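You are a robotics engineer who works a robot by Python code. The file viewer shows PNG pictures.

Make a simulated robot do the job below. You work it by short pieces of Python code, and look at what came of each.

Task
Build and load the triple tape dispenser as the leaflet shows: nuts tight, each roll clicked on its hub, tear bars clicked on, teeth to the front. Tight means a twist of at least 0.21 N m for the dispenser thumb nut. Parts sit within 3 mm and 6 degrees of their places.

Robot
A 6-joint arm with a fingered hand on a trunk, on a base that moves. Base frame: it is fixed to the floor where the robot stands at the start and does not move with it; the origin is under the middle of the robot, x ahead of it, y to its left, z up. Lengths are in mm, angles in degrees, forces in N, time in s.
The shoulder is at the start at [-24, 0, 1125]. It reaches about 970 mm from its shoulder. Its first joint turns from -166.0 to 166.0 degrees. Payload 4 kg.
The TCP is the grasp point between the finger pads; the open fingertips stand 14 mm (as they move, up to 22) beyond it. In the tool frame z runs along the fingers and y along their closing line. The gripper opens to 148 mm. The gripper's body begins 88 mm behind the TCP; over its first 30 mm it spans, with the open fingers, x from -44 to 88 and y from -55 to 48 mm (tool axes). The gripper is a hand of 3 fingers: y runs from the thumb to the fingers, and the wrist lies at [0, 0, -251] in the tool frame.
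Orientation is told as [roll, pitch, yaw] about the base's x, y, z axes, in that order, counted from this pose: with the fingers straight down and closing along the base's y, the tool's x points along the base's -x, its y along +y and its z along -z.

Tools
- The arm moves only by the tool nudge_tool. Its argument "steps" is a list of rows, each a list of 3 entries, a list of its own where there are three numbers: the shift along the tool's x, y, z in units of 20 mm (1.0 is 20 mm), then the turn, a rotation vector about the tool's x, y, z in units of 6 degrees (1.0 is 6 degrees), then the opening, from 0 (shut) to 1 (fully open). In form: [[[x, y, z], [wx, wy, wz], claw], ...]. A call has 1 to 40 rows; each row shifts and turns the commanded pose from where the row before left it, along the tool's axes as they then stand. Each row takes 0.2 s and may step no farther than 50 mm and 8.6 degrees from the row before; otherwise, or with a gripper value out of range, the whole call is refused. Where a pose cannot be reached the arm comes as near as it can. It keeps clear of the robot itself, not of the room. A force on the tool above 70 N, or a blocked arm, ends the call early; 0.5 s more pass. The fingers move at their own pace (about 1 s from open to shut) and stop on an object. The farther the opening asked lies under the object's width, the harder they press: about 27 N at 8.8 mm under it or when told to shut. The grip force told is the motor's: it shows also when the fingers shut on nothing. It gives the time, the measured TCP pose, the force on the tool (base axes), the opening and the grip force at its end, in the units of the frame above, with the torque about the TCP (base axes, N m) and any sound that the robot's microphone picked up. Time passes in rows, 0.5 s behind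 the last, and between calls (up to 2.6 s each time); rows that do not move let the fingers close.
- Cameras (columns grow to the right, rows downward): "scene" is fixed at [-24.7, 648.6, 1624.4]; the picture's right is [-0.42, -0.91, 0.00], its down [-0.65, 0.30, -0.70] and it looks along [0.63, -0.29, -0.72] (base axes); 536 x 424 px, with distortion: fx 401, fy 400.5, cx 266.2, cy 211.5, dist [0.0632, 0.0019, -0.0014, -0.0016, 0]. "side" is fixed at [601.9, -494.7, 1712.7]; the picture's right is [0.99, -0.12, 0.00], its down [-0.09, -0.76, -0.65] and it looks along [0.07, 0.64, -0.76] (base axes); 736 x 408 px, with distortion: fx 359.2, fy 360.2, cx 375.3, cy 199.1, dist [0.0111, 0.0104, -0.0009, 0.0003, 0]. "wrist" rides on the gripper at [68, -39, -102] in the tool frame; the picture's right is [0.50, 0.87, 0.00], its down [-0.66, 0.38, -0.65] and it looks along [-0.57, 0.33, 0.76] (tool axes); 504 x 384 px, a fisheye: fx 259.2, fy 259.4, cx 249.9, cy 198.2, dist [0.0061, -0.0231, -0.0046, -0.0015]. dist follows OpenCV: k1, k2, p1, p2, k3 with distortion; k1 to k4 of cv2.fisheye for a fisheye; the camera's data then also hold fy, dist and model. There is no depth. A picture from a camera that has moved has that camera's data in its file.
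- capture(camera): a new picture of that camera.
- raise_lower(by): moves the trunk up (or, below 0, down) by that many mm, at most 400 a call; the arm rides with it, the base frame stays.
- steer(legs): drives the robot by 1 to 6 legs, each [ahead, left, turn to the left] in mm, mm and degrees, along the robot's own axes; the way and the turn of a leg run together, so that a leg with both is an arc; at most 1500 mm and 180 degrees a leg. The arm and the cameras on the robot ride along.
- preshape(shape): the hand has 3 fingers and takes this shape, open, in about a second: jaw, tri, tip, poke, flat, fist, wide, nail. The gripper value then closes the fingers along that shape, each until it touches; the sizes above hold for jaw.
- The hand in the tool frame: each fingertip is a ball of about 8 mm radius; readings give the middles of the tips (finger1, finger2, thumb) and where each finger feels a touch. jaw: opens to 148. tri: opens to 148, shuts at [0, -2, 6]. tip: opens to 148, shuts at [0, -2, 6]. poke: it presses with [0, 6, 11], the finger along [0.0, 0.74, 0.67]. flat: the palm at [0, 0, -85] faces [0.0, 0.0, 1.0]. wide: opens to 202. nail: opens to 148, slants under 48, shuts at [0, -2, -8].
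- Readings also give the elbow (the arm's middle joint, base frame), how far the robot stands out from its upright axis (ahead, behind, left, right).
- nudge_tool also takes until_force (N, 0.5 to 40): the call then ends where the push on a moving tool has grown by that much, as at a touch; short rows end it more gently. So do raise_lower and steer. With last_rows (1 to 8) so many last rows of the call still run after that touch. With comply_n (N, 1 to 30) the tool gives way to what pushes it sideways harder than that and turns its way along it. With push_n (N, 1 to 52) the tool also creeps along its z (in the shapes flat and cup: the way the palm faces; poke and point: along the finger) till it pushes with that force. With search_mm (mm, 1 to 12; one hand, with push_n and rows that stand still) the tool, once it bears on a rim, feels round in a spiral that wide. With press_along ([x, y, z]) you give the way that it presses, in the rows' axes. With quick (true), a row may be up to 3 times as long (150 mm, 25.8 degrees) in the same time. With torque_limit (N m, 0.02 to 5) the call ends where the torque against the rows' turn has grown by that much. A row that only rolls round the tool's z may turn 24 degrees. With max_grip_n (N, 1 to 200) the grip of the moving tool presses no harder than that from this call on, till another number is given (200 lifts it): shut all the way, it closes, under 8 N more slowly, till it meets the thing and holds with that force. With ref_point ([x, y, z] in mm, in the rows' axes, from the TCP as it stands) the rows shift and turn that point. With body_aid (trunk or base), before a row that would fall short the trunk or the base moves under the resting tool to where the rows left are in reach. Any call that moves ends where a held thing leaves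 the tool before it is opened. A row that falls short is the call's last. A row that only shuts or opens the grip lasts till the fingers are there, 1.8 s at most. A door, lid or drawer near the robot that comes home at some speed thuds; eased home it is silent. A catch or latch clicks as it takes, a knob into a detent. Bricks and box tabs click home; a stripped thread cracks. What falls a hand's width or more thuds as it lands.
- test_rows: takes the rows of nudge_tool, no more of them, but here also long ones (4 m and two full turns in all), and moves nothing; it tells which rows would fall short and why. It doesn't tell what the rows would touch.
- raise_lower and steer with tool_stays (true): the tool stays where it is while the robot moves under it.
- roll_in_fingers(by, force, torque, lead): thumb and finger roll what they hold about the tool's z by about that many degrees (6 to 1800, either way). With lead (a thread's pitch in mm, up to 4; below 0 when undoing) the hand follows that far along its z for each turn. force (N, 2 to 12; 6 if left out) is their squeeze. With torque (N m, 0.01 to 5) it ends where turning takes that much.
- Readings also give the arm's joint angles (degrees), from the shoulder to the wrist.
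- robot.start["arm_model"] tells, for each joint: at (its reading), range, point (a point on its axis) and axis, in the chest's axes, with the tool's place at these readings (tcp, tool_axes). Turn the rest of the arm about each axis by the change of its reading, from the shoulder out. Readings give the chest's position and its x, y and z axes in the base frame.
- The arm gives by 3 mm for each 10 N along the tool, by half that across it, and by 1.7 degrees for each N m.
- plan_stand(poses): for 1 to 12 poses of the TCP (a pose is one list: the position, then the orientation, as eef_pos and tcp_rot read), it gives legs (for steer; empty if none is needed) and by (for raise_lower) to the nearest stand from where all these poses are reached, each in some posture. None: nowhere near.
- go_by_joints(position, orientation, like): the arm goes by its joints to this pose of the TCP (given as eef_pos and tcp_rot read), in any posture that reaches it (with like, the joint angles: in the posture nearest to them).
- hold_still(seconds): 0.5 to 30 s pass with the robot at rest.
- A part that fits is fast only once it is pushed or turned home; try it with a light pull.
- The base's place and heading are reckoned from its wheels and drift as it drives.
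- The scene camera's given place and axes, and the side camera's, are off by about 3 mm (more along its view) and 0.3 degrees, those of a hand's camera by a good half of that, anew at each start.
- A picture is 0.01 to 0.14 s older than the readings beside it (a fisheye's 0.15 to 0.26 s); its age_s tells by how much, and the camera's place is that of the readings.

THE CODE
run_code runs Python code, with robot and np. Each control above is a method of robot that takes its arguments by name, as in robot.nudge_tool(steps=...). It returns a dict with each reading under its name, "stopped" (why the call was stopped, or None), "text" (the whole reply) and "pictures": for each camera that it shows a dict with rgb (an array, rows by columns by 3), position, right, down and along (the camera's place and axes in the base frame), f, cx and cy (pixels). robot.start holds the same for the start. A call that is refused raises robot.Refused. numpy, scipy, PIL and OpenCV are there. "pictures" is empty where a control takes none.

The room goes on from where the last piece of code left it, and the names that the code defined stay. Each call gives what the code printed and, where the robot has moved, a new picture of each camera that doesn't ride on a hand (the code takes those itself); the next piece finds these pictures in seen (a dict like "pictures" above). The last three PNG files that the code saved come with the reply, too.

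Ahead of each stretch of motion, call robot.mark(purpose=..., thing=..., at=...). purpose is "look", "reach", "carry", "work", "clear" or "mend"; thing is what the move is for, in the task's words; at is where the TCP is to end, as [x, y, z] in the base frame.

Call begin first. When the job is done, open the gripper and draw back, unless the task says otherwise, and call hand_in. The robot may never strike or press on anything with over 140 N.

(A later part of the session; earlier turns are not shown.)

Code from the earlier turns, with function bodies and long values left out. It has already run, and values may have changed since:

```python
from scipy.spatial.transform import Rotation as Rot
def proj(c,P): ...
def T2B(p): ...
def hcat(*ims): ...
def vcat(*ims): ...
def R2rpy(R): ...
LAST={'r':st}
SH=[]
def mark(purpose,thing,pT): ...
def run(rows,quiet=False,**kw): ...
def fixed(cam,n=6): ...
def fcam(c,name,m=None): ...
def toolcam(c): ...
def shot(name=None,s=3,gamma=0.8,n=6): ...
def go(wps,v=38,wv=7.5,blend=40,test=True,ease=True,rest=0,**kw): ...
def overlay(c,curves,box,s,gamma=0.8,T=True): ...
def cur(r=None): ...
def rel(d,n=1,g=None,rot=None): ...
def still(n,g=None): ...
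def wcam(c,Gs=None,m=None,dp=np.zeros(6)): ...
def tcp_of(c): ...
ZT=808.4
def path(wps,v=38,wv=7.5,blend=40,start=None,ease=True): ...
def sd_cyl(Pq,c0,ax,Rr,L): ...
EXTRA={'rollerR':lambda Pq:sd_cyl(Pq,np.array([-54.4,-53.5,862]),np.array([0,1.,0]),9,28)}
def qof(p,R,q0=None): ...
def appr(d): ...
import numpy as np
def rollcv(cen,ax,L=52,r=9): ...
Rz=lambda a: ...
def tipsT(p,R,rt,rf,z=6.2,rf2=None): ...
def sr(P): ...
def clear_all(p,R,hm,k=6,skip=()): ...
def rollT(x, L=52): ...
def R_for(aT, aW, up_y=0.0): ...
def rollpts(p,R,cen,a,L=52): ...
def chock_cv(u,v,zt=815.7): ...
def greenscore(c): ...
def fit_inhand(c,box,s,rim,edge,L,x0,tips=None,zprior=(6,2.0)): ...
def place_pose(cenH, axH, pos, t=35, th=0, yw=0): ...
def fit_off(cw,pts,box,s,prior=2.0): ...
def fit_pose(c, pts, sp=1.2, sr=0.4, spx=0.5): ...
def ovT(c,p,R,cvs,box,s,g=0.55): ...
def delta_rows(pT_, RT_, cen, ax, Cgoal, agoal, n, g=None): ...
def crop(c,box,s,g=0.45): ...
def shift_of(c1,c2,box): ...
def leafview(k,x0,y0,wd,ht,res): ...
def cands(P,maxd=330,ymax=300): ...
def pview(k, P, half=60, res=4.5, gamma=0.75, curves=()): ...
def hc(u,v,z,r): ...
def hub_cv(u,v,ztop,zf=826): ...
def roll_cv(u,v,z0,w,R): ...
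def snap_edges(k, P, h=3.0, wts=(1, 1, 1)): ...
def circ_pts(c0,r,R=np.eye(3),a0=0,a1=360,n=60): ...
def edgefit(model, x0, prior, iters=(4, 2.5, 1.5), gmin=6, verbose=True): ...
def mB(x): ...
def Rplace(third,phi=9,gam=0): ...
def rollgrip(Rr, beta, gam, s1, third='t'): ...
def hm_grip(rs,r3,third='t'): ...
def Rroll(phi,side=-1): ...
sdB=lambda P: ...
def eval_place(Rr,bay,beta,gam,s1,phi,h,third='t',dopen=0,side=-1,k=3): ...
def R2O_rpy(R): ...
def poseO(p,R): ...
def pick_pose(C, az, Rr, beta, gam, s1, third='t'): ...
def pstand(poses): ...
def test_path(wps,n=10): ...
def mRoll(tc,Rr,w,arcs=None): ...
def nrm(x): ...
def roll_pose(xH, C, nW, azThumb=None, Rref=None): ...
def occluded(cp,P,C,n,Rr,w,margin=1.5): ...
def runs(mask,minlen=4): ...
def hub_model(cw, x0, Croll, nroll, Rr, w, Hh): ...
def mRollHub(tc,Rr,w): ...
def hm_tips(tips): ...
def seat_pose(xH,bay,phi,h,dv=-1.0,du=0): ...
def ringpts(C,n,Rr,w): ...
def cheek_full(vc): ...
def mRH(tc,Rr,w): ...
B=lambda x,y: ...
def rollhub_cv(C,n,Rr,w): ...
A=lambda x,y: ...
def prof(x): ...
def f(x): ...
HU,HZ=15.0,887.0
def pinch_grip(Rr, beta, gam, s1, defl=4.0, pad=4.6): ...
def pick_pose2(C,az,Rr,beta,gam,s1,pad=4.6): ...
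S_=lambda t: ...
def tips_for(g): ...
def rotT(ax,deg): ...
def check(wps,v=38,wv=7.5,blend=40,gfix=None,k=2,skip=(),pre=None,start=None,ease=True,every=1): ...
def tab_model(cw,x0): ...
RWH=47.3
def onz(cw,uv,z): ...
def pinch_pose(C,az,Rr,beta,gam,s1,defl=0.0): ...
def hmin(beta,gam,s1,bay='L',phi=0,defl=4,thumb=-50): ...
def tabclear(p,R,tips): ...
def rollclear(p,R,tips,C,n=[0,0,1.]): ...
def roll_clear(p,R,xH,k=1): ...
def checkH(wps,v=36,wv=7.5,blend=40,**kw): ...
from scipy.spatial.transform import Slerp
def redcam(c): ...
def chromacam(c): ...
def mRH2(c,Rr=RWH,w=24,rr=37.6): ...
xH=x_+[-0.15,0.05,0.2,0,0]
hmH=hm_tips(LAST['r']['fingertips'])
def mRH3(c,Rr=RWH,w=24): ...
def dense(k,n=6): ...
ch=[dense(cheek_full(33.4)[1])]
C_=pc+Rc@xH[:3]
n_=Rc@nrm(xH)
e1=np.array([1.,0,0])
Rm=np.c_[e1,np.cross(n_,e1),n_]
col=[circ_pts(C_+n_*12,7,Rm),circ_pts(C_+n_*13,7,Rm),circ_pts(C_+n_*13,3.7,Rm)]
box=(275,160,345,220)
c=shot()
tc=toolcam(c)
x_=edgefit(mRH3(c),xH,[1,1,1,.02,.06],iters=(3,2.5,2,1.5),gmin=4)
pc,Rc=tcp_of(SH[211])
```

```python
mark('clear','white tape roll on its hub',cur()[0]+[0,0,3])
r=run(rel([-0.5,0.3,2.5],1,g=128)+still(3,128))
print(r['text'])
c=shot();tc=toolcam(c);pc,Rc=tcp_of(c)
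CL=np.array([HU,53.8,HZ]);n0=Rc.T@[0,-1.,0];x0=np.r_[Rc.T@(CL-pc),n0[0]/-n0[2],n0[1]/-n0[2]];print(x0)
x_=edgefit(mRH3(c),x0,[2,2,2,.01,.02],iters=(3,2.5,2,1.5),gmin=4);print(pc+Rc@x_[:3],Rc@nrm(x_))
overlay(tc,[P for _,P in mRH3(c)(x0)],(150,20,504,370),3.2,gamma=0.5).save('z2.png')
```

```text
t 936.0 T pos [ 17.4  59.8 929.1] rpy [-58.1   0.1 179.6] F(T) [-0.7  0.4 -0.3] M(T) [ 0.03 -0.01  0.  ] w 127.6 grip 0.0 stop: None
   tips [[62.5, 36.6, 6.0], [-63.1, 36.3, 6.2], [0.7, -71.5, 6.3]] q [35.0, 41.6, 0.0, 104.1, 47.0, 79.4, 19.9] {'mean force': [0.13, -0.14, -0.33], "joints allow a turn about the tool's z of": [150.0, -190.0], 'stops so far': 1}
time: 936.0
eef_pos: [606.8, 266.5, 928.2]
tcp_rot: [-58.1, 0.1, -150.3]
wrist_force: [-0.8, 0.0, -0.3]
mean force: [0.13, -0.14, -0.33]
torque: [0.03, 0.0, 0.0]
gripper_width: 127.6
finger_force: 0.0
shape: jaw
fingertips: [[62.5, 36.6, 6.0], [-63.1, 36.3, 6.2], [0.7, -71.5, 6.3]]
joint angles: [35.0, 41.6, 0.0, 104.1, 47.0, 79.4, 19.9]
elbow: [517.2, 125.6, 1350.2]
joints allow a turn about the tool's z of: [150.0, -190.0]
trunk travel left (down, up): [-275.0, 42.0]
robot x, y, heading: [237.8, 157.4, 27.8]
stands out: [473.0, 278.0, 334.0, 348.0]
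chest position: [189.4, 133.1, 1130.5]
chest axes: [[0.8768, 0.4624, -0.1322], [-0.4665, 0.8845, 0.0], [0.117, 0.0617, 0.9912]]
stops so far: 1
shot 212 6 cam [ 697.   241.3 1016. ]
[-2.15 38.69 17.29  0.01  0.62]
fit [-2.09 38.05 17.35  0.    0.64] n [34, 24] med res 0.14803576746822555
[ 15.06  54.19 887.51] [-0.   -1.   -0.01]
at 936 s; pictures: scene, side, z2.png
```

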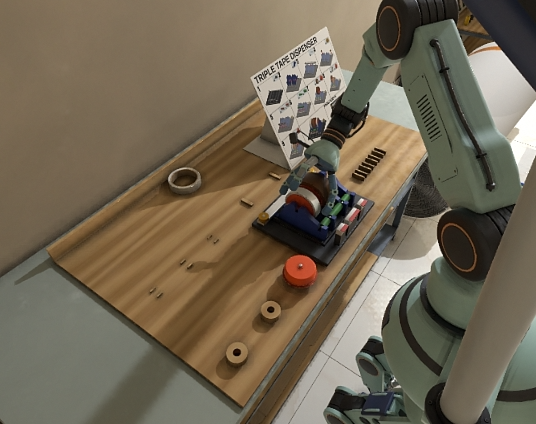

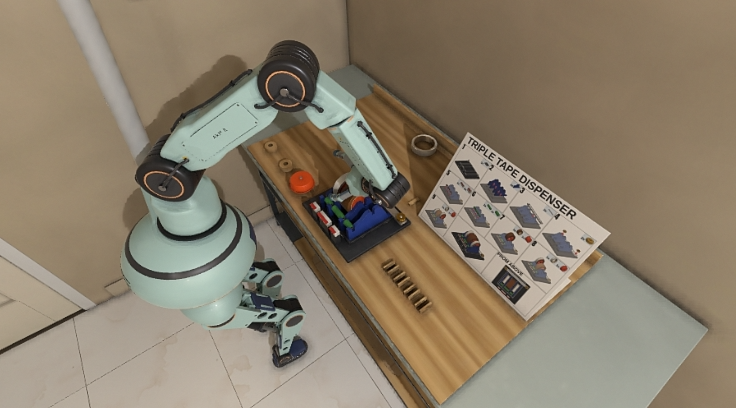

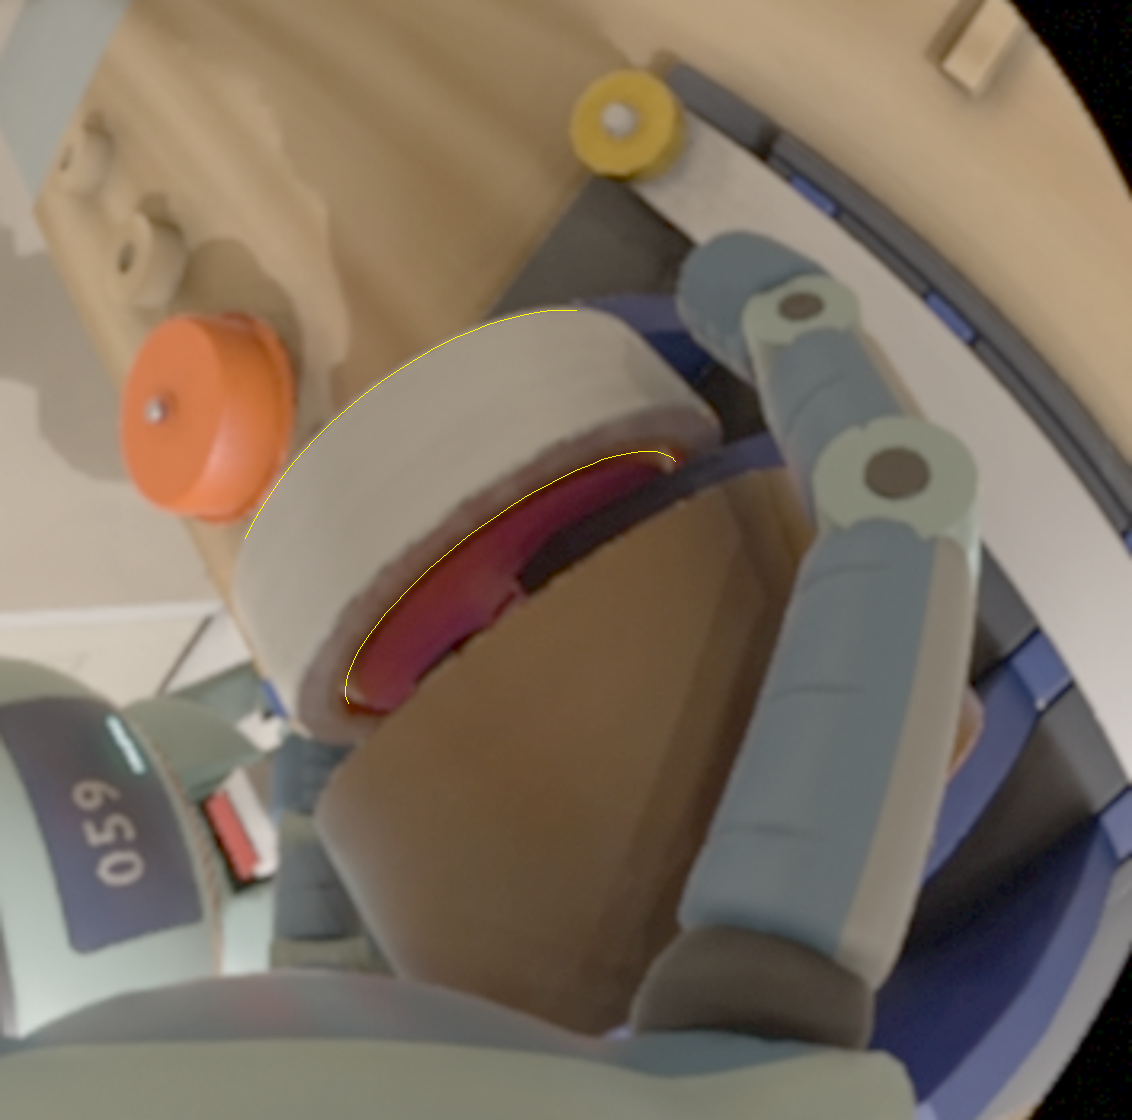

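```python
EXTRA['whiteL']=lambda P:sd_cyl(P,np.array([HU,55.0,HZ]),np.array([0,1.,0]),47.3,26.5)
print('seat, right bay')
for gam,beta,s1,defl in [(5,9,6,10),(8,9,6,10),(12,-12,5,7),(16,-12,5,7),(20,-12,5,7),(24,-12,3,7),(30,-12,0,7)]:
    xP,tp,r_=pinch_grip(RWH,beta,gam,s1,defl);tp[2]=[0,-42,6];L=[]
    for h in (80,30,0):
        p_,R_=seat_pose(xP,'R',0,h);L.append(np.round(qof(p_,R_,[42,65,77,48,109,29])[0]))
    print(gam,*L,clear_all(p_,R_,hm_tips(tp),3))
HUBR=np.array([-72.5,200.3])
print('hub, tripod / pinch')
for az in (0,30,60,90,120,150,180):
    p1,R1,*_=pick_pose2([*HUBR,842],az,RWH,9,4,7);p1=p1+R1@[0,10,0]
    q1,e1=qof(p1,R1,[-10,15,140,0,20,100]);q1h,_=qof(p1+[0,0,48],R1,q1)
    p2,R2,_,_=pinch_pose([*HUBR,842],az,RWH,-12,14,5)
    q2,e2=qof(p2,R2,q1);q2h,_=qof(p2+[0,0,40],R2,q2)
    print(az,q1.round(),q1h.round(),'|',q2.round(),q2h.round(),round(e1,2),round(e2,2))
```

```text
seat, right bay
5 [ 47.  62.  73.  49. 118.  25.] [ 46.  68.  69.  48. 116.  23.] [ 46.  72.  66.  48. 115.  23.] [(-9.5, 'b3', 'cheek-74'), (4.9, 'b2', 'rollerR'), (5.1, 'a2', 'cheek-74')]
8 [ 47.  60.  74.  47. 115.  25.] [ 46.  66.  71.  47. 113.  23.] [ 46.  70.  68.  47. 112.  22.] [(-8.7, 'b3', 'cheek-74'), (5.2, 'a1', 'cheek-74'), (5.3, 'b2', 'rollerR')]
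12 [ 47.  55.  77.  46. 113.  25.] [ 46.  60.  75.  46. 110.  23.] [ 46.  64.  73.  45. 109.  22.] [(10.0, 'b2', 'cheek-74'), (13.3, 'a1', 'cheek-74'), (19.4, 'b0', 'cheek-32')]
16 [ 46.  52.  79.  45. 110.  25.] [ 46.  58.  77.  44. 107.  23.] [ 46.  61.  75.  44. 105.  22.] [(10.6, 'b1', 'cheek-74'), (13.5, 'a1', 'cheek-74'), (18.3, 't0', 'brown')]
20 [ 46.  50.  81.  43. 106.  25.] [ 46.  55.  79.  43. 103.  23.] [ 45.  59.  78.  43. 102.  22.] [(11.0, 'b1', 'cheek-74'), (13.7, 'a1', 'cheek-74'), (14.7, 't0', 'brown')]
24 [ 46.  47.  83.  42. 103.  26.] [45. 53. 82. 42. 99. 23.] [45. 56. 81. 42. 98. 22.] [(10.5, 't0', 'brown'), (11.8, 'b1', 'cheek-74'), (14.4, 'a1', 'cheek-74')]
30 [45. 43. 87. 40. 97. 26.] [44. 48. 86. 40. 93. 23.] [44. 52. 85. 40. 91. 22.] [(6.5, 't0', 'brown'), (13.4, 'b2', 'cheek-74'), (15.7, 'a1', 'cheek-74')]
hub, tripod / pinch
0 [-10.  23. 136.  -3.  18. 191.] [-11.  15. 136.  -2.  26. 190.] | [ -9.  30. 123.   1.  34. 186.] [ -9.  24. 123.   1.  39. 186.] 0.03 0.0
30 [-13.  23. 136. -10.  18. 170.] [-13.  15. 136.  -7.  26. 167.] | [-16.  30. 123. -11.  33. 174.] [-16.  24. 124.  -9.  39. 172.] 0.02 0.0
60 [-15.  22. 138. -18.  16. 150.] [-15.  14. 138. -12.  24. 144.] | [-23.  28. 128. -24.  30. 163.] [-23.  22. 128. -21.  35. 159.] 0.02 0.01
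90 [-16.  22. 140. -27.  13. 130.] [-17.  13. 140. -17.  21. 120.] | [-28.  26. 135. -44.  24. 157.] [-28.  19. 136. -35.  29. 149.] 0.02 0.0
120 [-16.  21. 143. -37.  10. 110.] [-17.  12. 143. -20.  18.  93.] | [-30.  24. 145. -77.  18. 163.] [-30.  16. 145. -57.  21. 143.] 0.04 0.02
150 [-15.  20. 145. -45.   7.  87.] [-15.  11. 145. -19.  15.  60.] | [ -26.   22.  153. -125.   18.  179.] [-27.  13. 153. -95.  15. 148.] 0.05 0.01
180 [-12.  20. 146. -39.   4.  48.] [-12.  10. 146. -10.  13.  20.] | [-15.  21. 158.  14. -21.  -1.] [-15.  10. 158.  27. -11. -15.] 0.05 0.01
at 936 s; pictures: none, as the robot has not moved
```

```python
cs=fcam(fixed('scene'),'scene');cd=fcam(fixed('side'),'side')
def mfar(x):
    return [(k,circ_pts([x[0],x[1],ZT+24],r_)) for k in (cs,cd) for r_ in (47.3,39)]
xf=edgefit(mfar,[385,110],[8,8],iters=(3,2,1.5))
ims=[]
for k in (cs,cd):
    uv=proj(k,T2B(np.array([xf[0],xf[1],ZT+12])));x,y=int(uv[0]),int(uv[1])
    ims.append(overlay(k,[P for kk,P in mfar(xf) if kk is k],(x-35,y-35,x+35,y+35),9))
hcat(*ims).save('z2.png')
for az in (150,165,178,190):
    for gam in (3,4,5):
        p1,R1,*_=pick_pose2([xf[0],xf[1],820.5],az,RWH,9,gam,7)
        print(az,gam,qof(p1,R1,[10,70,30,0,70,-10]),qof(p1+[-5,0,35],R1,[10,70,30,0,70,-10])[0].round())
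```

```text
fit [387.86 110.5 ] n [50, 51, 46, 54] med res 0.24704286938040676
150 3 (array([-0.38, 80.27, 12.  , -1.5 , 75.61, 28.38]), np.float64(27.437455886471888)) [-0. 77. 12. -1. 79. 28.]
150 4 (array([-0.54, 81.06, 12.  , -2.01, 75.88, 28.63]), np.float64(7.5583403357875545)) [-1. 77. 12. -2. 79. 29.]
150 5 (array([-0.7 , 80.18, 12.22, -2.55, 74.46, 28.96]), np.float64(6.174993757209294)) [-1. 77. 12. -3. 78. 29.]
165 3 (array([ 0.29, 80.19, 12.  , -0.62, 75.62, 12.56]), np.float64(18.703726919654116)) [ 0. 77. 12. -1. 79. 13.]
165 4 (array([ 0.21, 80.07, 12.3 , -0.86, 74.94, 12.69]), np.float64(5.531479536171015)) [ 0. 77. 12. -1. 79. 13.]
165 5 (array([ 0.14, 80.23, 12.12, -1.11, 74.59, 12.83]), np.float64(2.6415273234068466)) [ 0. 73. 21. -1. 73. 13.]
178 3 (array([ 0.9 , 80.98, 12.  ,  0.19, 76.46, -1.2 ]), np.float64(7.497273460761151)) [ 1. 77. 12.  0. 79. -1.]
178 4 (array([ 0.91, 80.11, 12.23,  0.21, 75.  , -1.21]), np.float64(5.318912046836087)) [ 1. 77. 12.  0. 79. -1.]
178 5 (array([ 0.91, 80.24, 12.09,  0.23, 74.62, -1.23]), np.float64(2.017745437057692)) [ 1. 72. 23.  0. 72. -1.]
190 3 (array([  1.46,  80.2 ,  12.  ,   0.93,  75.62, -13.9 ]), np.float64(19.055029502743995)) [  1.  77.  12.   1.  79. -14.]
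190 4 (array([  1.54,  80.27,  12.  ,   1.2 ,  75.14, -14.04]), np.float64(5.417466966851559)) [  2.  77.  12.   1.  79. -14.]
190 5 (array([  1.63,  80.2 ,  12.18,   1.47,  74.55, -14.2 ]), np.float64(2.765910249417448)) [  2.  73.  21.   1.  74. -14.]
at 936 s; pictures: z2.png
```

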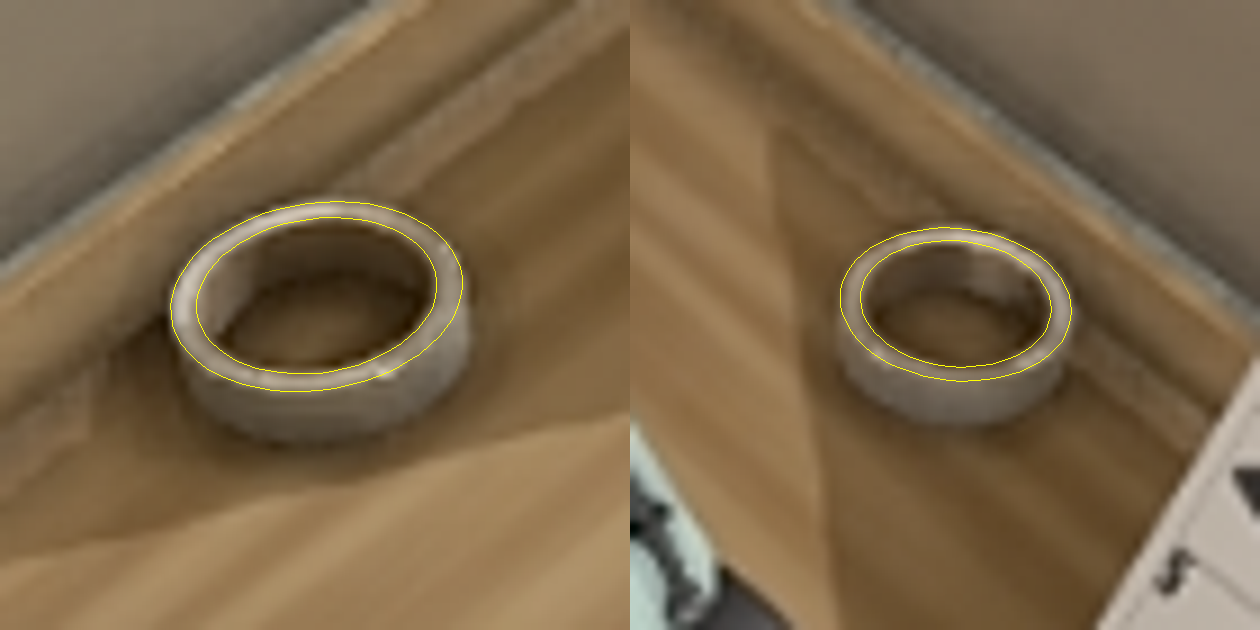

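```python
CF=np.array([387.9,110.5,820.5]);p,R=cur()
print(robot.start['arm_model'])
for gam,beta in [(3,8),(4,8),(4.5,8),(5,8),(5.5,8),(6,8),(7,8)]:
    p1,R1,*_=pick_pose2(CF,178,RWH,beta,gam,7.5)
    t=test_path([(p+[0,-10,90],R),(p1+[-60,0,90],R1),(p1+[-3,0,30],R1),(p1,R1)],n=10)
    print(gam,p1.round(1),qof(p1,R1,[10,70,30,0,70,-10])[0].round(1),t[:400])
```

```text
{'at': [-6.9, 9.47, 0.0, 99.78, -1.02, 63.19, -82.69], 'range': [[-164.0, 164.0], [-84.0, 118.0], [0.0, 0.0], [2.0, 147.0], [-164.0, 164.0], [-115.0, 115.0], [-172.0, 172.0]], 'point': [[30.0, 0.0, -167.5], [30.0, 0.0, 0.0], [48.4, 2.2, 110.8], [128.4, 11.9, 363.0], [244.5, 26.0, 362.5], [464.8, 52.6, 285.0], [474.0, 52.6, 215.6]], 'axis': [[0.0, 0.0, -1.0], [-0.1201, 0.9928, 0.0], [0.0, 0.0, 0.0], [-0.1201, 0.9928, 0.0], [0.9372, 0.1134, -0.3297], [-0.1259, 0.9919, -0.0168], [0.1325, 0.0, -0.9912]], 'slides': [False, False, False, False, False, False, False], 'tcp': [498.0, 52.6, 36.5], 'tool_axes': [[-0.9912, 0.0001, -0.1325], [0.0001, 1.0, 0.0], [0.1325, 0.0, -0.9912]]}
3 [365.2 111.3 832.4] [ 0.9 80.8 12.   0.2 76.5 -1.2] would fall short: row 30, 31, 32, 33, 34, 35, 36, 37, 38, 39, 40 (row 30: the arm is stretched; short by 7.0 mm and 0.0 degrees; no clear posture reaches the last pose from here; it does with the base 100.0 mm ahead and 0.0 to the left; it does with the tool turned by [7.0, -13.0, 0.0] degrees about the base axes; with body_aid the robot looks for a place from which the rows are in reach)
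4 [365.1 111.3 831.9] [ 0.9 80.1 12.2  0.2 75.2 -1.2] would fall short: row 34, 35, 36, 37, 38, 39, 40 (row 34: the arm is stretched; short by 4.0 mm and 0.0 degrees; no clear posture reaches the last pose from here; it does with the base 100.0 mm ahead and 0.0 to the left; it does with the tool turned by [7.0, -13.0, 0.0] degrees about the base axes; with body_aid the robot looks for a place from which the rows are in reach)
4.5 [365.1 111.3 831.7] [ 0.9 80.1 12.2  0.2 75.  -1.2] would fall short: row 40 (row 40: the arm is stretched; short by 4.0 mm and 0.0 degrees; no clear posture reaches the last pose from here; it does with the base 100.0 mm ahead and 0.0 to the left; it does with the tool turned by [7.0, -13.0, 0.0] degrees about the base axes; with body_aid the robot looks for a place from which the rows are in reach)
5 [365.1 111.3 831.4] [ 0.9 80.2 12.1  0.2 74.8 -1.2] every row is in reach
5.5 [365.  111.3 831.1] [ 0.9 80.  12.5  0.2 74.3 -1.2] every row is in reach
6 [365.  111.3 830.9] [ 0.9 76.  21.   0.3 69.4 -1.3] every row is in reach
7 [365.  111.3 830.3] [ 0.9 73.  27.4  0.3 65.  -1.3] every row is in reach
at 936 s; pictures: scene, side
```

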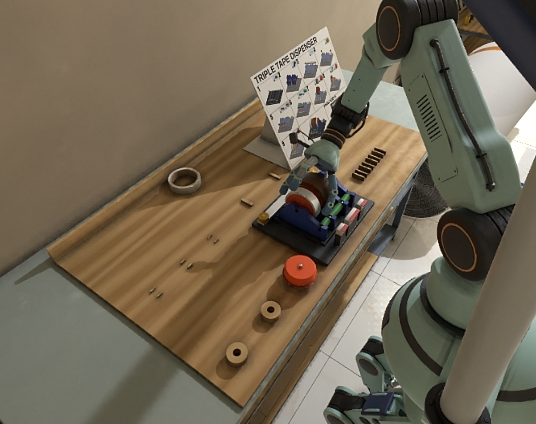

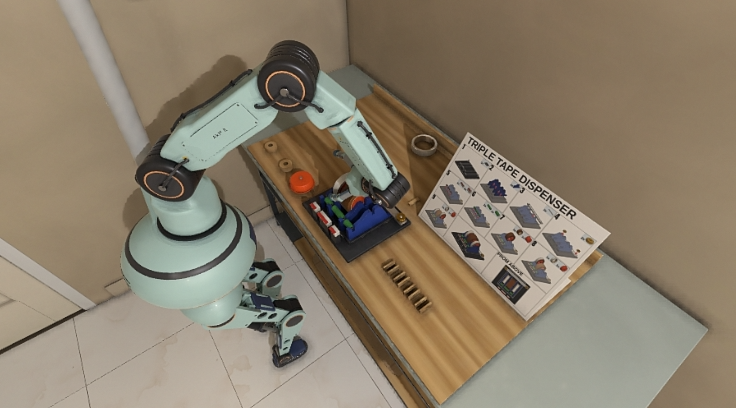

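```python
pF,RF,*_=pick_pose2(CF,178,RWH,8,6,8.5)
p,R=cur()
w1=[(p+[0,0,22],R,128),(p+[0,0,45],R,128)]
o1,r1=check(w1,v=15,blend=6,ease=False)
sl_=Slerp([0,1],Rot.from_matrix([R,RF]))
w2=[(p+[6,4,100],sl_([0.08]).as_matrix()[0],128),(np.array([210,115,985.]),sl_([0.7]).as_matrix()[0],116),(pF+[-18,0,62],RF,116),(pF+[-3,0,30],RF,116)]
o2,r2=check(w2,start=(w1[-1][0],R),pre=r1)
```

```text
0 [ 17.  60. 944.] [-58.   0. 180.] 128 [ 35.  40. 104.  47.  81.  21.] [(7.9, 'b4', 'brown'), (9.2, 'b0', 'whiteL')]
1 [ 17.  60. 959.] [-58.   0. 180.] 128 [ 35.  38. 104.  46.  82.  22.] [(16.2, 'b0', 'whiteL'), (16.6, 'b4', 'brown')]
2 [ 17.  60. 974.] [-58.   0. 180.] 128 [ 35.  36. 105.  46.  83.  23.] [(25.4, 'b0', 'whiteL'), (26.6, 'b3', 'brown')]
every row is in reach
0 [ 20.  61. 994.] [ -57.    1. -178.] 128 [ 35.  34. 104.  45.  84.  24.] [(36.9, 'b0', 'whiteL'), (37.7, 'b1', 'brown')]
1 [  26.   64. 1015.] [ -54.    4. -174.] 116 [ 33.  31. 103.  42.  85.  23.] [(48.9, 'b0', 'brown'), (49.3, 'b0', 'whiteL')]
2 [  41.   69. 1022.] [ -50.    7. -168.] 116 [30. 30. 99. 40. 84. 22.] [(47.1, 'b0', 'brown'), (48.2, 'b0', 'whiteL')]
3 [  66.   75. 1019.] [ -45.    9. -162.] 116 [27. 31. 95. 38. 83. 22.] [(41.3, 'b0', 'brown'), (41.8, 'b0', 'whiteL')]
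4 [  86.   81. 1014.] [ -41.   11. -156.] 116 [23. 32. 91. 35. 82. 20.] [(41.3, 'b0', 'brown'), (42.0, 'b0', 'whiteL')]
5 [ 107.   87. 1009.] [ -36.   12. -150.] 116 [20. 33. 87. 32. 80. 19.] [(48.8, 'b0', 'brown'), (50.0, 'b0', 'whiteL')]
6 [ 128.   92. 1004.] [ -31.   13. -143.] 116 [18. 34. 84. 29. 78. 17.] [(62.9, 'b0', 'brown'), (64.6, 'b0', 'whiteL')]
7 [149.  98. 999.] [ -26.   13. -137.] 116 [15. 36. 80. 26. 77. 15.] [(81.8, 'b0', 'brown'), (83.8, 'b0', 'whiteL')]
8 [169. 104. 995.] [ -21.   13. -130.] 116 [12. 37. 77. 23. 75. 14.] [(104.0, 'b0', 'brown'), (106.0, 'b0', 'whiteL')]
9 [194. 110. 987.] [ -16.   12. -124.] 116 [10. 39. 73. 19. 73. 12.] [(123.8, 'b0', 'clamp'), (131.0, 'b0', 'brown')]
10 [219. 113. 977.] [ -12.   11. -117.] 116 [ 7. 41. 68. 16. 71. 10.] [(133.3, 't0', 'clamp'), (137.2, 'b0', 'table')]
11 [242. 114. 964.] [  -7.    9. -111.] 116 [ 6. 44. 65. 12. 69.  8.] [(126.0, 't0', 'clamp'), (127.5, 'b0', 'table')]
12 [273. 113. 943.] [  -3.    7. -105.] 116 [ 4. 49. 59.  9. 67.  5.] [(111.7, 'b0', 'table'), (125.2, 't0', 'table')]
13 [303. 112. 923.] [   1.    4. -100.] 116 [ 3. 54. 52.  5. 66.  3.] [(96.0, 'b0', 'table'), (100.6, 't0', 'table')]
14 [337. 112. 899.] [  4.   1. -94.] 116 [ 1. 60. 42.  2. 65. -0.] [(72.2, 't0', 'table'), (76.5, 'b0', 'table')]
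15 [356. 111. 875.] [  6.   0. -92.] 116 [ 1. 66. 34.  0. 66. -1.] [(47.0, 't0', 'table'), (55.2, 'a0', 'table')]
16 [362. 111. 862.] [  6.   0. -92.] 116 [ 1. 70. 27.  0. 69. -1.] [(33.7, 't0', 'table'), (41.9, 'a0', 'table')]
every row is in reach
at 936 s; pictures: scene, side
```

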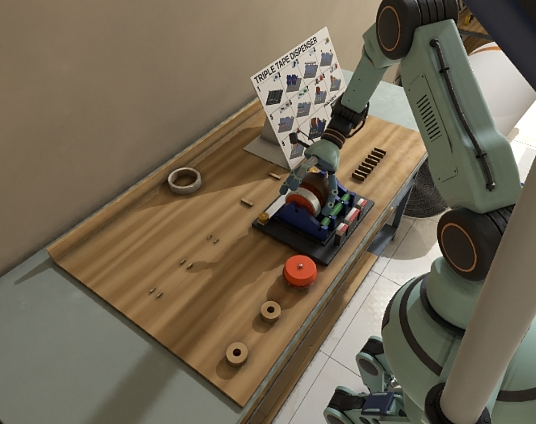

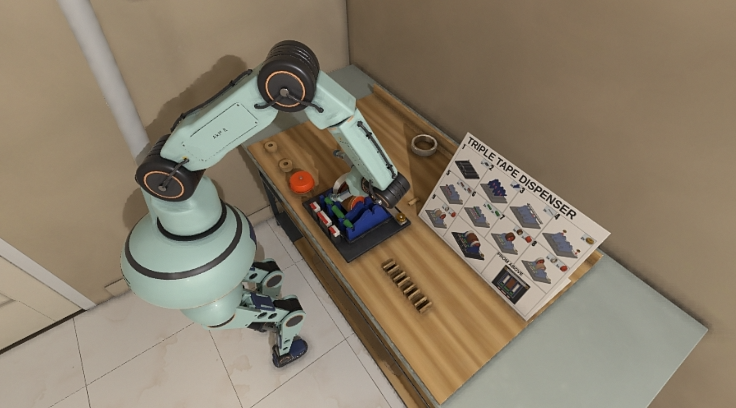

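```python
mark('clear','white tape roll on its hub',w1[-1][0])
r=run(r1)
if not r['stopped']:
    mark('reach','second white tape roll',pF)
    r=go(w2,rest=3)
    c=shot();print(cur()[0]-w2[-1][0])
    cw=wcam(c);x0=[CF[0],CF[1],ZT,24,47.3]
    overlay(cw,[P for _,P in tab_model(cw,x0)(x0)],(0,0,504,384),2.4).save('z2.png')
```

```text
t 937.0 T pos [ 17.2  61.7 974.4] rpy [-57.9   0.1 179.7] F(T) [-0.9 -0.1  0.9] M(T) [-0.    0.01 -0.02] w 128.1 grip 0.1 stop: None
   tips [[62.5, 36.6, 6.0], [-63.1, 36.3, 6.2], [0.7, -71.5, 6.3]] q [35.2, 36.0, 0.0, 105.2, 46.3, 82.6, 23.2] {"joints allow a turn about the tool's z of": [150.0, -190.0], 'stops so far': 1}
t 941.0 T pos [360.5 111.6 861.7] rpy [  6.1  -0.2 -91.8] F(T) [-0.3 -0.7  0.2] M(T) [ 0.01 -0.02  0.03] w 113.6 grip 0.0 stop: None
   tips [[55.9, 32.2, 5.8], [-56.0, 33.0, 6.3], [0.3, -66.1, 5.7]] q [0.8, 69.2, 0.0, 29.9, 0.0, 67.2, -1.3] {'mean force': [0.49, 0.18, -0.31], "joints allow a turn about the tool's z of": [170.0, -170.0], 'stops so far': 1}
shot 213 6 cam [801.6 519.1 957.6]
[-1.46  0.29 -0.13]
at 941 s; pictures: scene, side, z2.png
```

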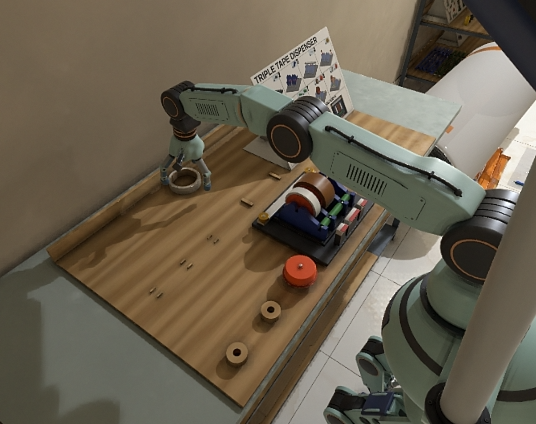

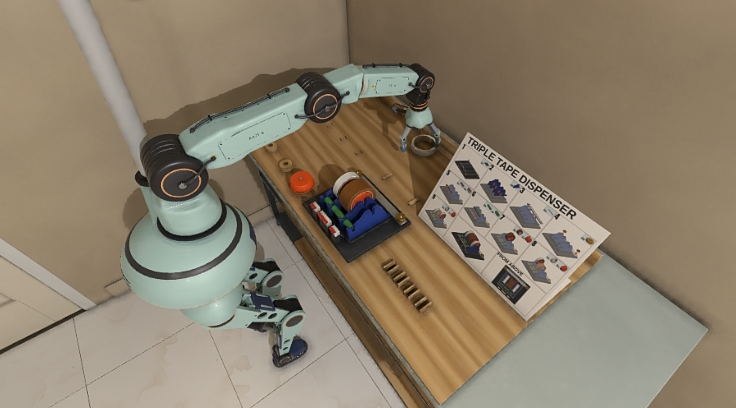

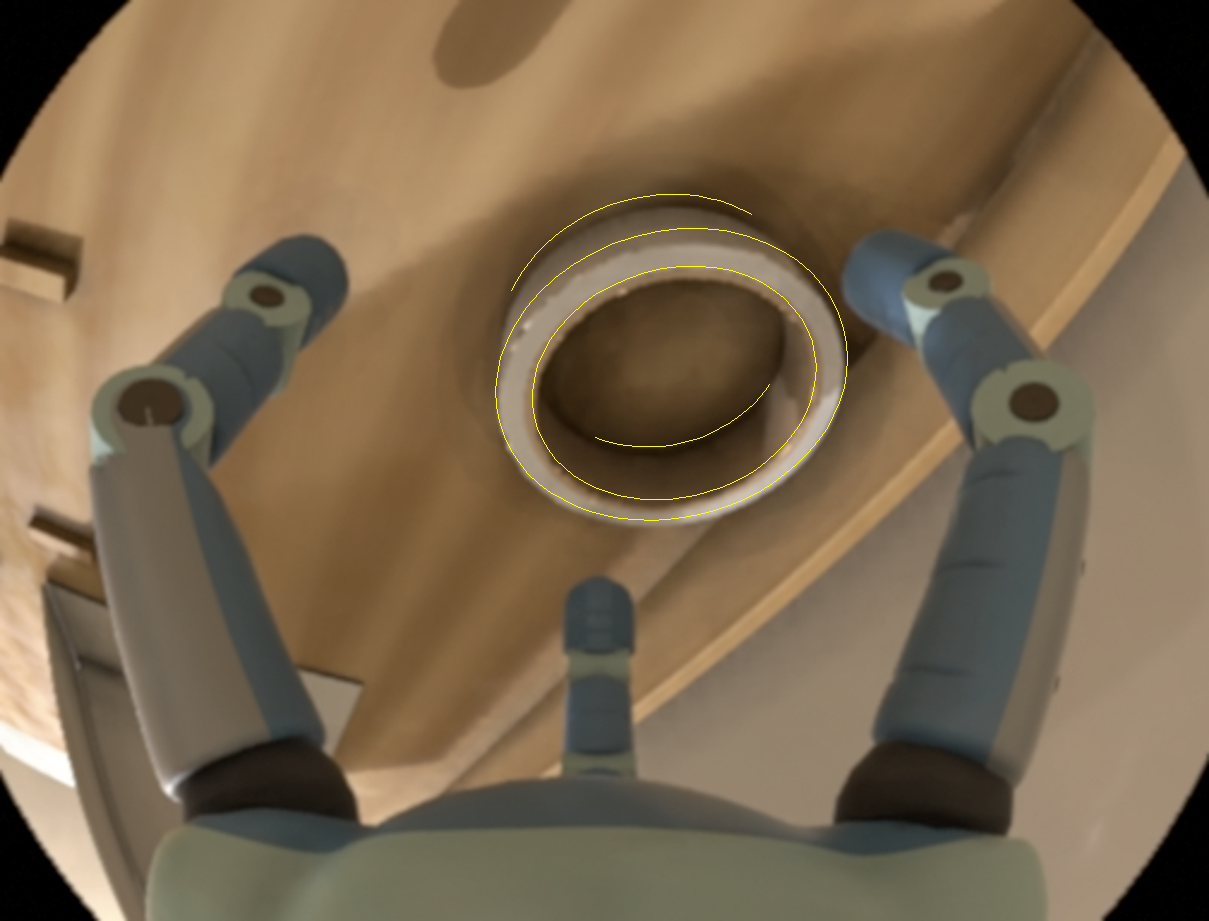

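```python
c=SH[213];cw=wcam(c)
x0=[CF[0]+0.5,CF[1]-4,ZT,23.5,47.3]
x=edgefit(tab_model(cw,x0),x0,[6,6,2,0.5,0.3],iters=(5,4,2.5,1.5))
print(tcp_of(c)[0],cur()[0])
overlay(cw,[P for _,P in tab_model(cw,x)(x)],(180,60,370,240),5.5).save('z2.png')
for gam in (5.5,6,6.5):
    p1,R1,*_=pick_pose2([x[0],x[1],x[2]+x[3]-12],178,RWH,8,gam,8.5);print(gam,p1,qof(p1,R1),(p1+R1@[0.3,-66,5.7]))
```

```text
fit [389.86 107.48 809.36  22.53  47.18] n [59, 59, 24, 22] med res 0.2561465408752626
[360.56 111.44 861.46] [360.54 111.59 861.74]
5.5 [366.99 108.28 831.52] (array([ 1.15, 80.2 , 12.09,  0.3 , 74.3 , -1.47]), np.float64(1.3689664788920215)) [301.89 110.85 819.52]
6 [366.96 108.28 831.25] (array([ 1.15, 79.49, 13.64,  0.32, 73.26, -1.49]), np.float64(0.04781747941701641)) [301.97 110.85 818.69]
6.5 [366.94 108.28 830.99] (array([ 1.16, 75.98, 21.06,  0.34, 68.85, -1.52]), np.float64(0.03865564454918517)) [302.06 110.85 817.86]
at 941 s; pictures: z2.png
```

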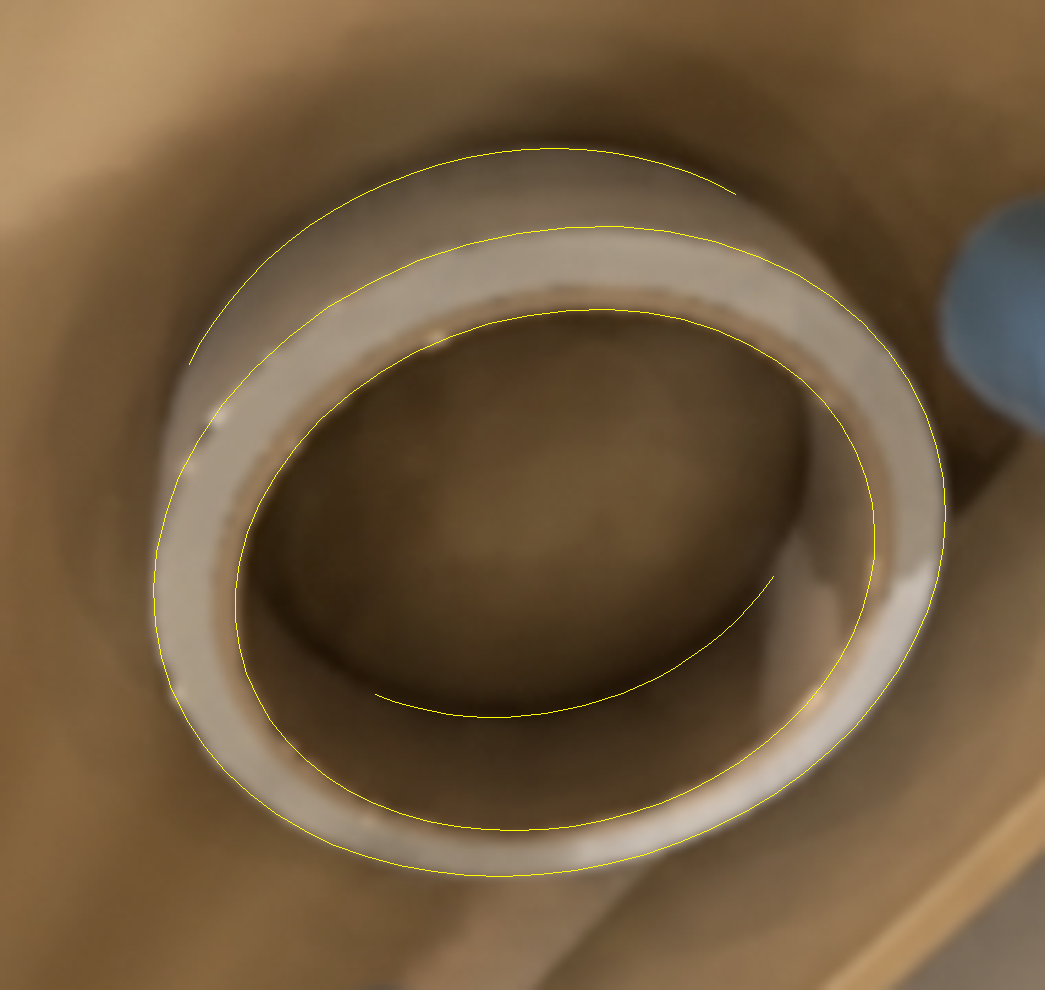

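```python
CF=np.array([389.9,107.6,820.1])
pF,RF,*_=pick_pose2(CF,178,RWH,8,6.3,8.5)
mark('reach','second white tape roll',pF)
out,rw=path([(pF+[-0.5,0,19],RF,116),(pF,RF,116)],v=8,blend=4,ease=False)
t=robot.test_rows(steps=rw)['text'];print(t[:200]);assert 'every row' in t
r=run(rw+still(2,116),until_force=4)
c=shot();print(cur()[0]-pF);tc=toolcam(c);pc,Rc=tcp_of(c)
n0=Rc.T@[0,0,1.];x0=np.r_[Rc.T@(CF-pc),n0[0]/-n0[2],n0[1]/-n0[2]];print(x0)
xH=edgefit(mRoll(tc,RWH,24),x0,[3,3,3,.02,.02],iters=(4,2.5,1.5));print(pc+Rc@xH[:3])
overlay(tc,[P for _,P in mRoll(tc,RWH,24)(xH)],(0,0,504,384),2.2).save('z2.png')
```

```text
every row is in reach
fingertips at the last pose, as now bent (base frame): [[888.0, 549.0, 828.0], [942.0, 448.0, 828.0], [828.0, 453.0, 817.0]]
t 942.8 T pos [367.2 107.6 831.7] rpy [  6.2   0.  -92.1] F(T) [ 0.4 -0.2 -0.3] M(T) [-0.01  0.    0.01] w 113.6 grip 0.1 stop: None
   tips [[55.9, 32.2, 5.8], [-56.0, 33.0, 6.3], [0.3, -66.1, 5.7]] q [1.2, 76.9, 0.0, 19.0, 0.4, 70.3, -1.5] {'mean force': [-0.07, -0.03, -0.04], "joints allow a turn about the tool's z of": [170.0, -170.0], 'stops so far': 1}
shot 214 6 cam [809.8 518.  928.5]
[ 0.18 -0.77  0.36]
[ 1.21 21.38 13.86  0.    0.11]
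fit [ 1.42 21.59 14.11  0.    0.1 ] n [59, 59, 20, 3] med res 0.25227577048175853
[390.14 107.8  819.87]
at 943 s; pictures: scene, side, z2.png
```

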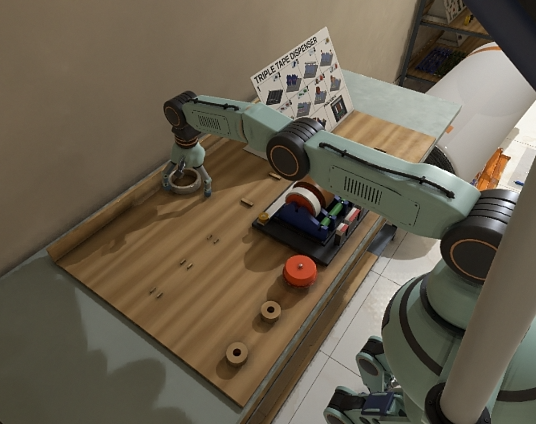

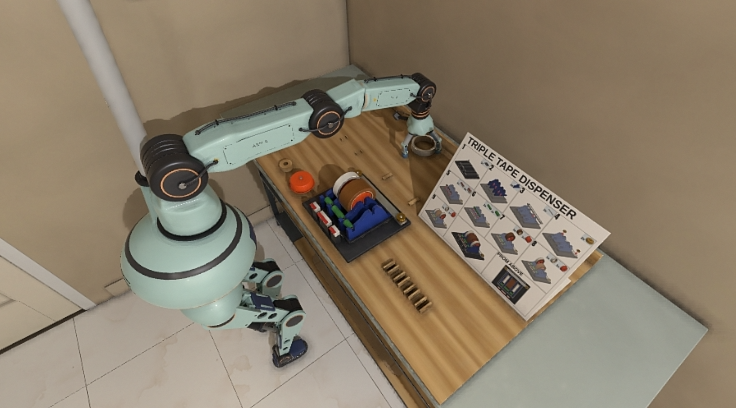

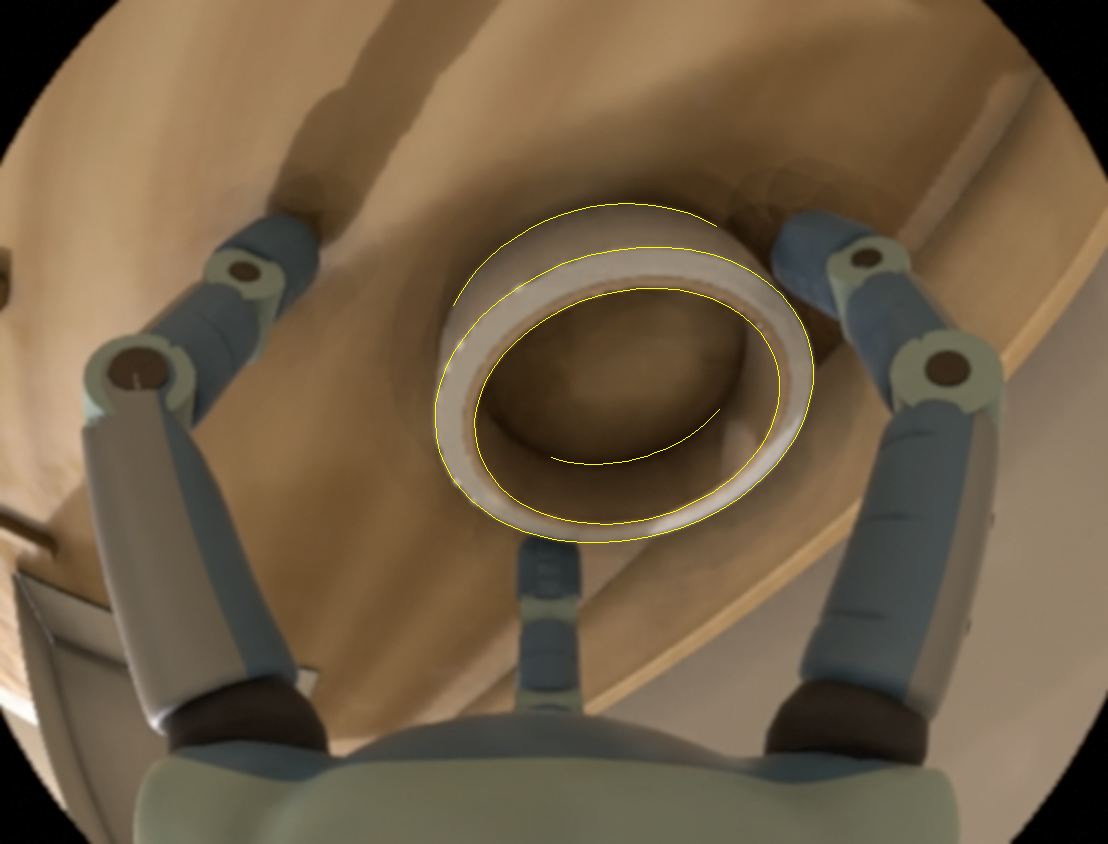

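```python
r=run(still(3,0),max_grip_n=24)
c=shot();tc=toolcam(c);pc,Rc=tcp_of(c)
xH=edgefit(mRoll(tc,RWH,24),np.r_[-1,10.5,12.8,0,0.1],[3,3,3,.05,.05],iters=(6,4,2.5,1.5));print(pc+Rc@xH[:3],Rc@nrm(xH))
overlay(tc,[P for _,P in mRoll(tc,RWH,24)(xH)],(0,0,504,384),2.2).save('z2.png')
```

```text
t 945.6 T pos [367.6 107.7 832.6] rpy [  6.3   0.1 -92.1] F(T) [2.1 0.1 2. ] M(T) [ 0.02 -0.01 -0.01] w 78.7 grip 23.7 stop: None
   tips [[51.0, 21.4, 5.7], [-49.5, 19.6, 5.8], [0.0, -37.8, 5.1]] q [1.2, 76.8, 0.0, 19.0, 0.4, 70.3, -1.5] {'mean force': [0.26, 0.36, 0.49], 'touch': [[47.5, 23.1, 5.7], [-43.9, 18.5, 5.5], [-0.1, -32.7, 4.9]], "joints allow a turn about the tool's z of": [170.0, -170.0], 'stops so far': 1}
shot 215 6 cam [809.9 518.1 929. ]
fit [ 1.13 12.17 13.83  0.01  0.1 ] n [56, 55, 20, 3] med res 0.2647934777623685
[381.13 107.92 820.03] [-0.    0.01  1.  ]
at 946 s; pictures: scene, side, z2.png
```

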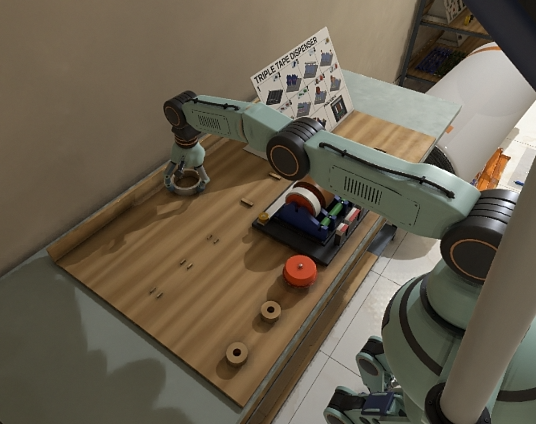

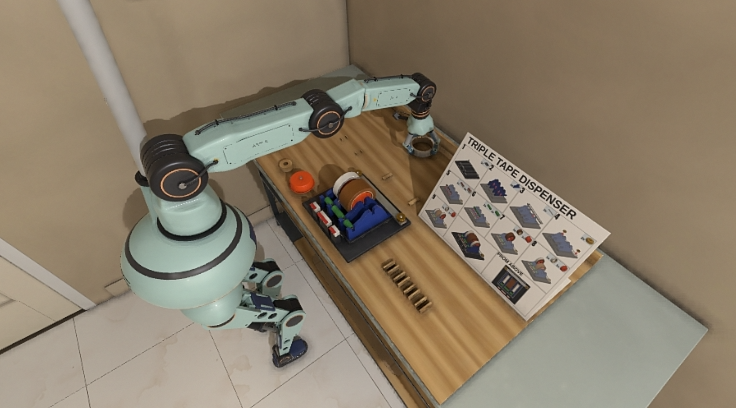

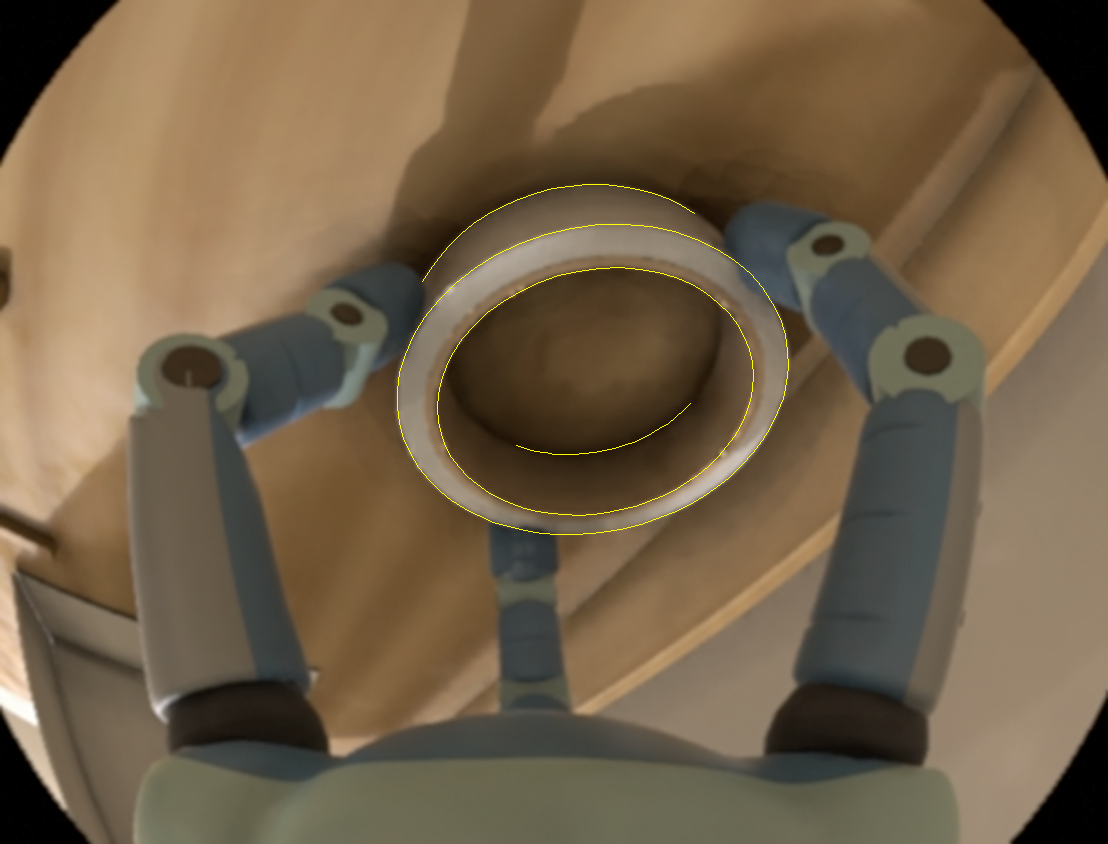

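```python
HUBR=np.array([-72.3,200.5]);p,R=cur();hmH=hm_tips(LAST['r']['fingertips'])
Rref=Rz(70-178)@R
pHov,RHov=roll_pose(xH,[*HUBR,889],[0,0,1],Rref=Rref)
print(pHov,R2rpy(RHov))
sl_=Slerp([0,1],Rot.from_matrix([R,RHov]))
S=lambda t:sl_([t]).as_matrix()[0]
wps=[(p+[-12,0,26],R,0),(p+[-90,22,78],S(0.15),0),(np.array([90,200,925.]),S(0.62),0),(pHov+[40,2,14],S(0.95),0),(pHov,RHov,0)]
o_,r_=checkH(wps,v=32,wv=7.5,blend=40)
```

```text
[-68.81 213.63 901.49] [  5.93   0.46 159.91]
0 [374. 108. 835.] [-0.01  0.01  1.  ] [ 1. 71. 29.  0. 66. -2.] 0 [(21.5, 't0', 'table')] [(12.9, 'table')]
1 [357. 111. 853.] [-0.01  0.01  1.  ] [ 1. 63. 43. -0. 60.  2.] 13 [(40.1, 't0', 'table')] [(31.5, 'table')]
2 [327. 118. 874.] [-0.01  0.01  1.  ] [ 0. 54. 58. -1. 54.  9.] 14 [(61.1, 't0', 'table')] [(52.5, 'table')]
3 [302. 124. 889.] [-0.    0.01  1.  ] [-1. 48. 67. -2. 51. 16.] 9 [(75.6, 't0', 'table')] [(67.0, 'table')]
4 [275. 132. 898.] [-0.    0.01  1.  ] [-2. 43. 75. -3. 48. 24.] 8 [(84.6, 't0', 'table')] [(76.1, 'table')]
5 [246. 140. 902.] [-0.    0.01  1.  ] [-3. 39. 83. -5. 45. 34.] 9 [(88.4, 't0', 'table')] [(79.9, 'table')]
6 [218. 149. 904.] [-0.    0.01  1.  ] [-4. 36. 89. -6. 42. 44.] 10 [(89.7, 't0', 'clamp')] [(71.1, 'clamp')]
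7 [189. 158. 906.] [-0.    0.01  1.  ] [-6. 33. 95. -8. 40. 54.] 10 [(68.8, 'b0', 'clamp')] [(53.1, 'clamp')]
8 [161. 167. 908.] [-0.    0.01  1.  ] [ -7.  30. 101. -10.  39.  65.] 10 [(56.6, 'b0', 'clamp')] [(44.3, 'clamp')]
9 [132. 176. 910.] [-0.  0.  1.] [ -9.  27. 106. -11.  37.  75.] 10 [(59.0, 'b0', 'clamp')] [(44.2, 'clamp')]
10 [105. 183. 911.] [-0.  0.  1.] [-11.  25. 110. -12.  36.  85.] 10 [(65.4, 'b0', 'clamp')] [(45.6, 'clamp')]
11 [ 78. 189. 911.] [-0.  0.  1.] [-12.  22. 115. -13.  35.  95.] 9 [(80.9, 'b2', 'cheek75')] [(46.3, 'clamp')]
12 [ 50. 192. 909.] [-0.  0.  1.] [-13.  20. 119. -14.  34. 105.] 9 [(81.6, 'a0', 'clamp')] [(47.9, 'clamp')]
13 [ 23. 195. 907.] [0. 0. 1.] [-14.  19. 123. -15.  32. 114.] 9 [(77.8, 'a0', 'clamp')] [(34.4, 'hubR')]
14 [ -7. 199. 904.] [0. 0. 1.] [-16.  17. 128. -15.  31. 124.] 9 [(81.1, 'a0', 'clamp')] [(30.4, 'hubR')]
15 [-36. 201. 900.] [0. 0. 1.] [-17.  15. 132. -16.  29. 133.] 9 [(87.2, 't0', 'table')] [(26.1, 'hubR')]
16 [-60. 201. 893.] [0. 0. 1.] [-17.  15. 136. -17.  26. 139.] 6 [(80.3, 't0', 'table')] [(19.2, 'hubR')]
17 [-72. 200. 889.] [-0.  0.  1.] [-18.  14. 138. -18.  25. 142.] 2 [(76.1, 't0', 'table')] [(15.7, 'hubR')]
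every row is in reach
at 946 s; pictures: scene, side
```

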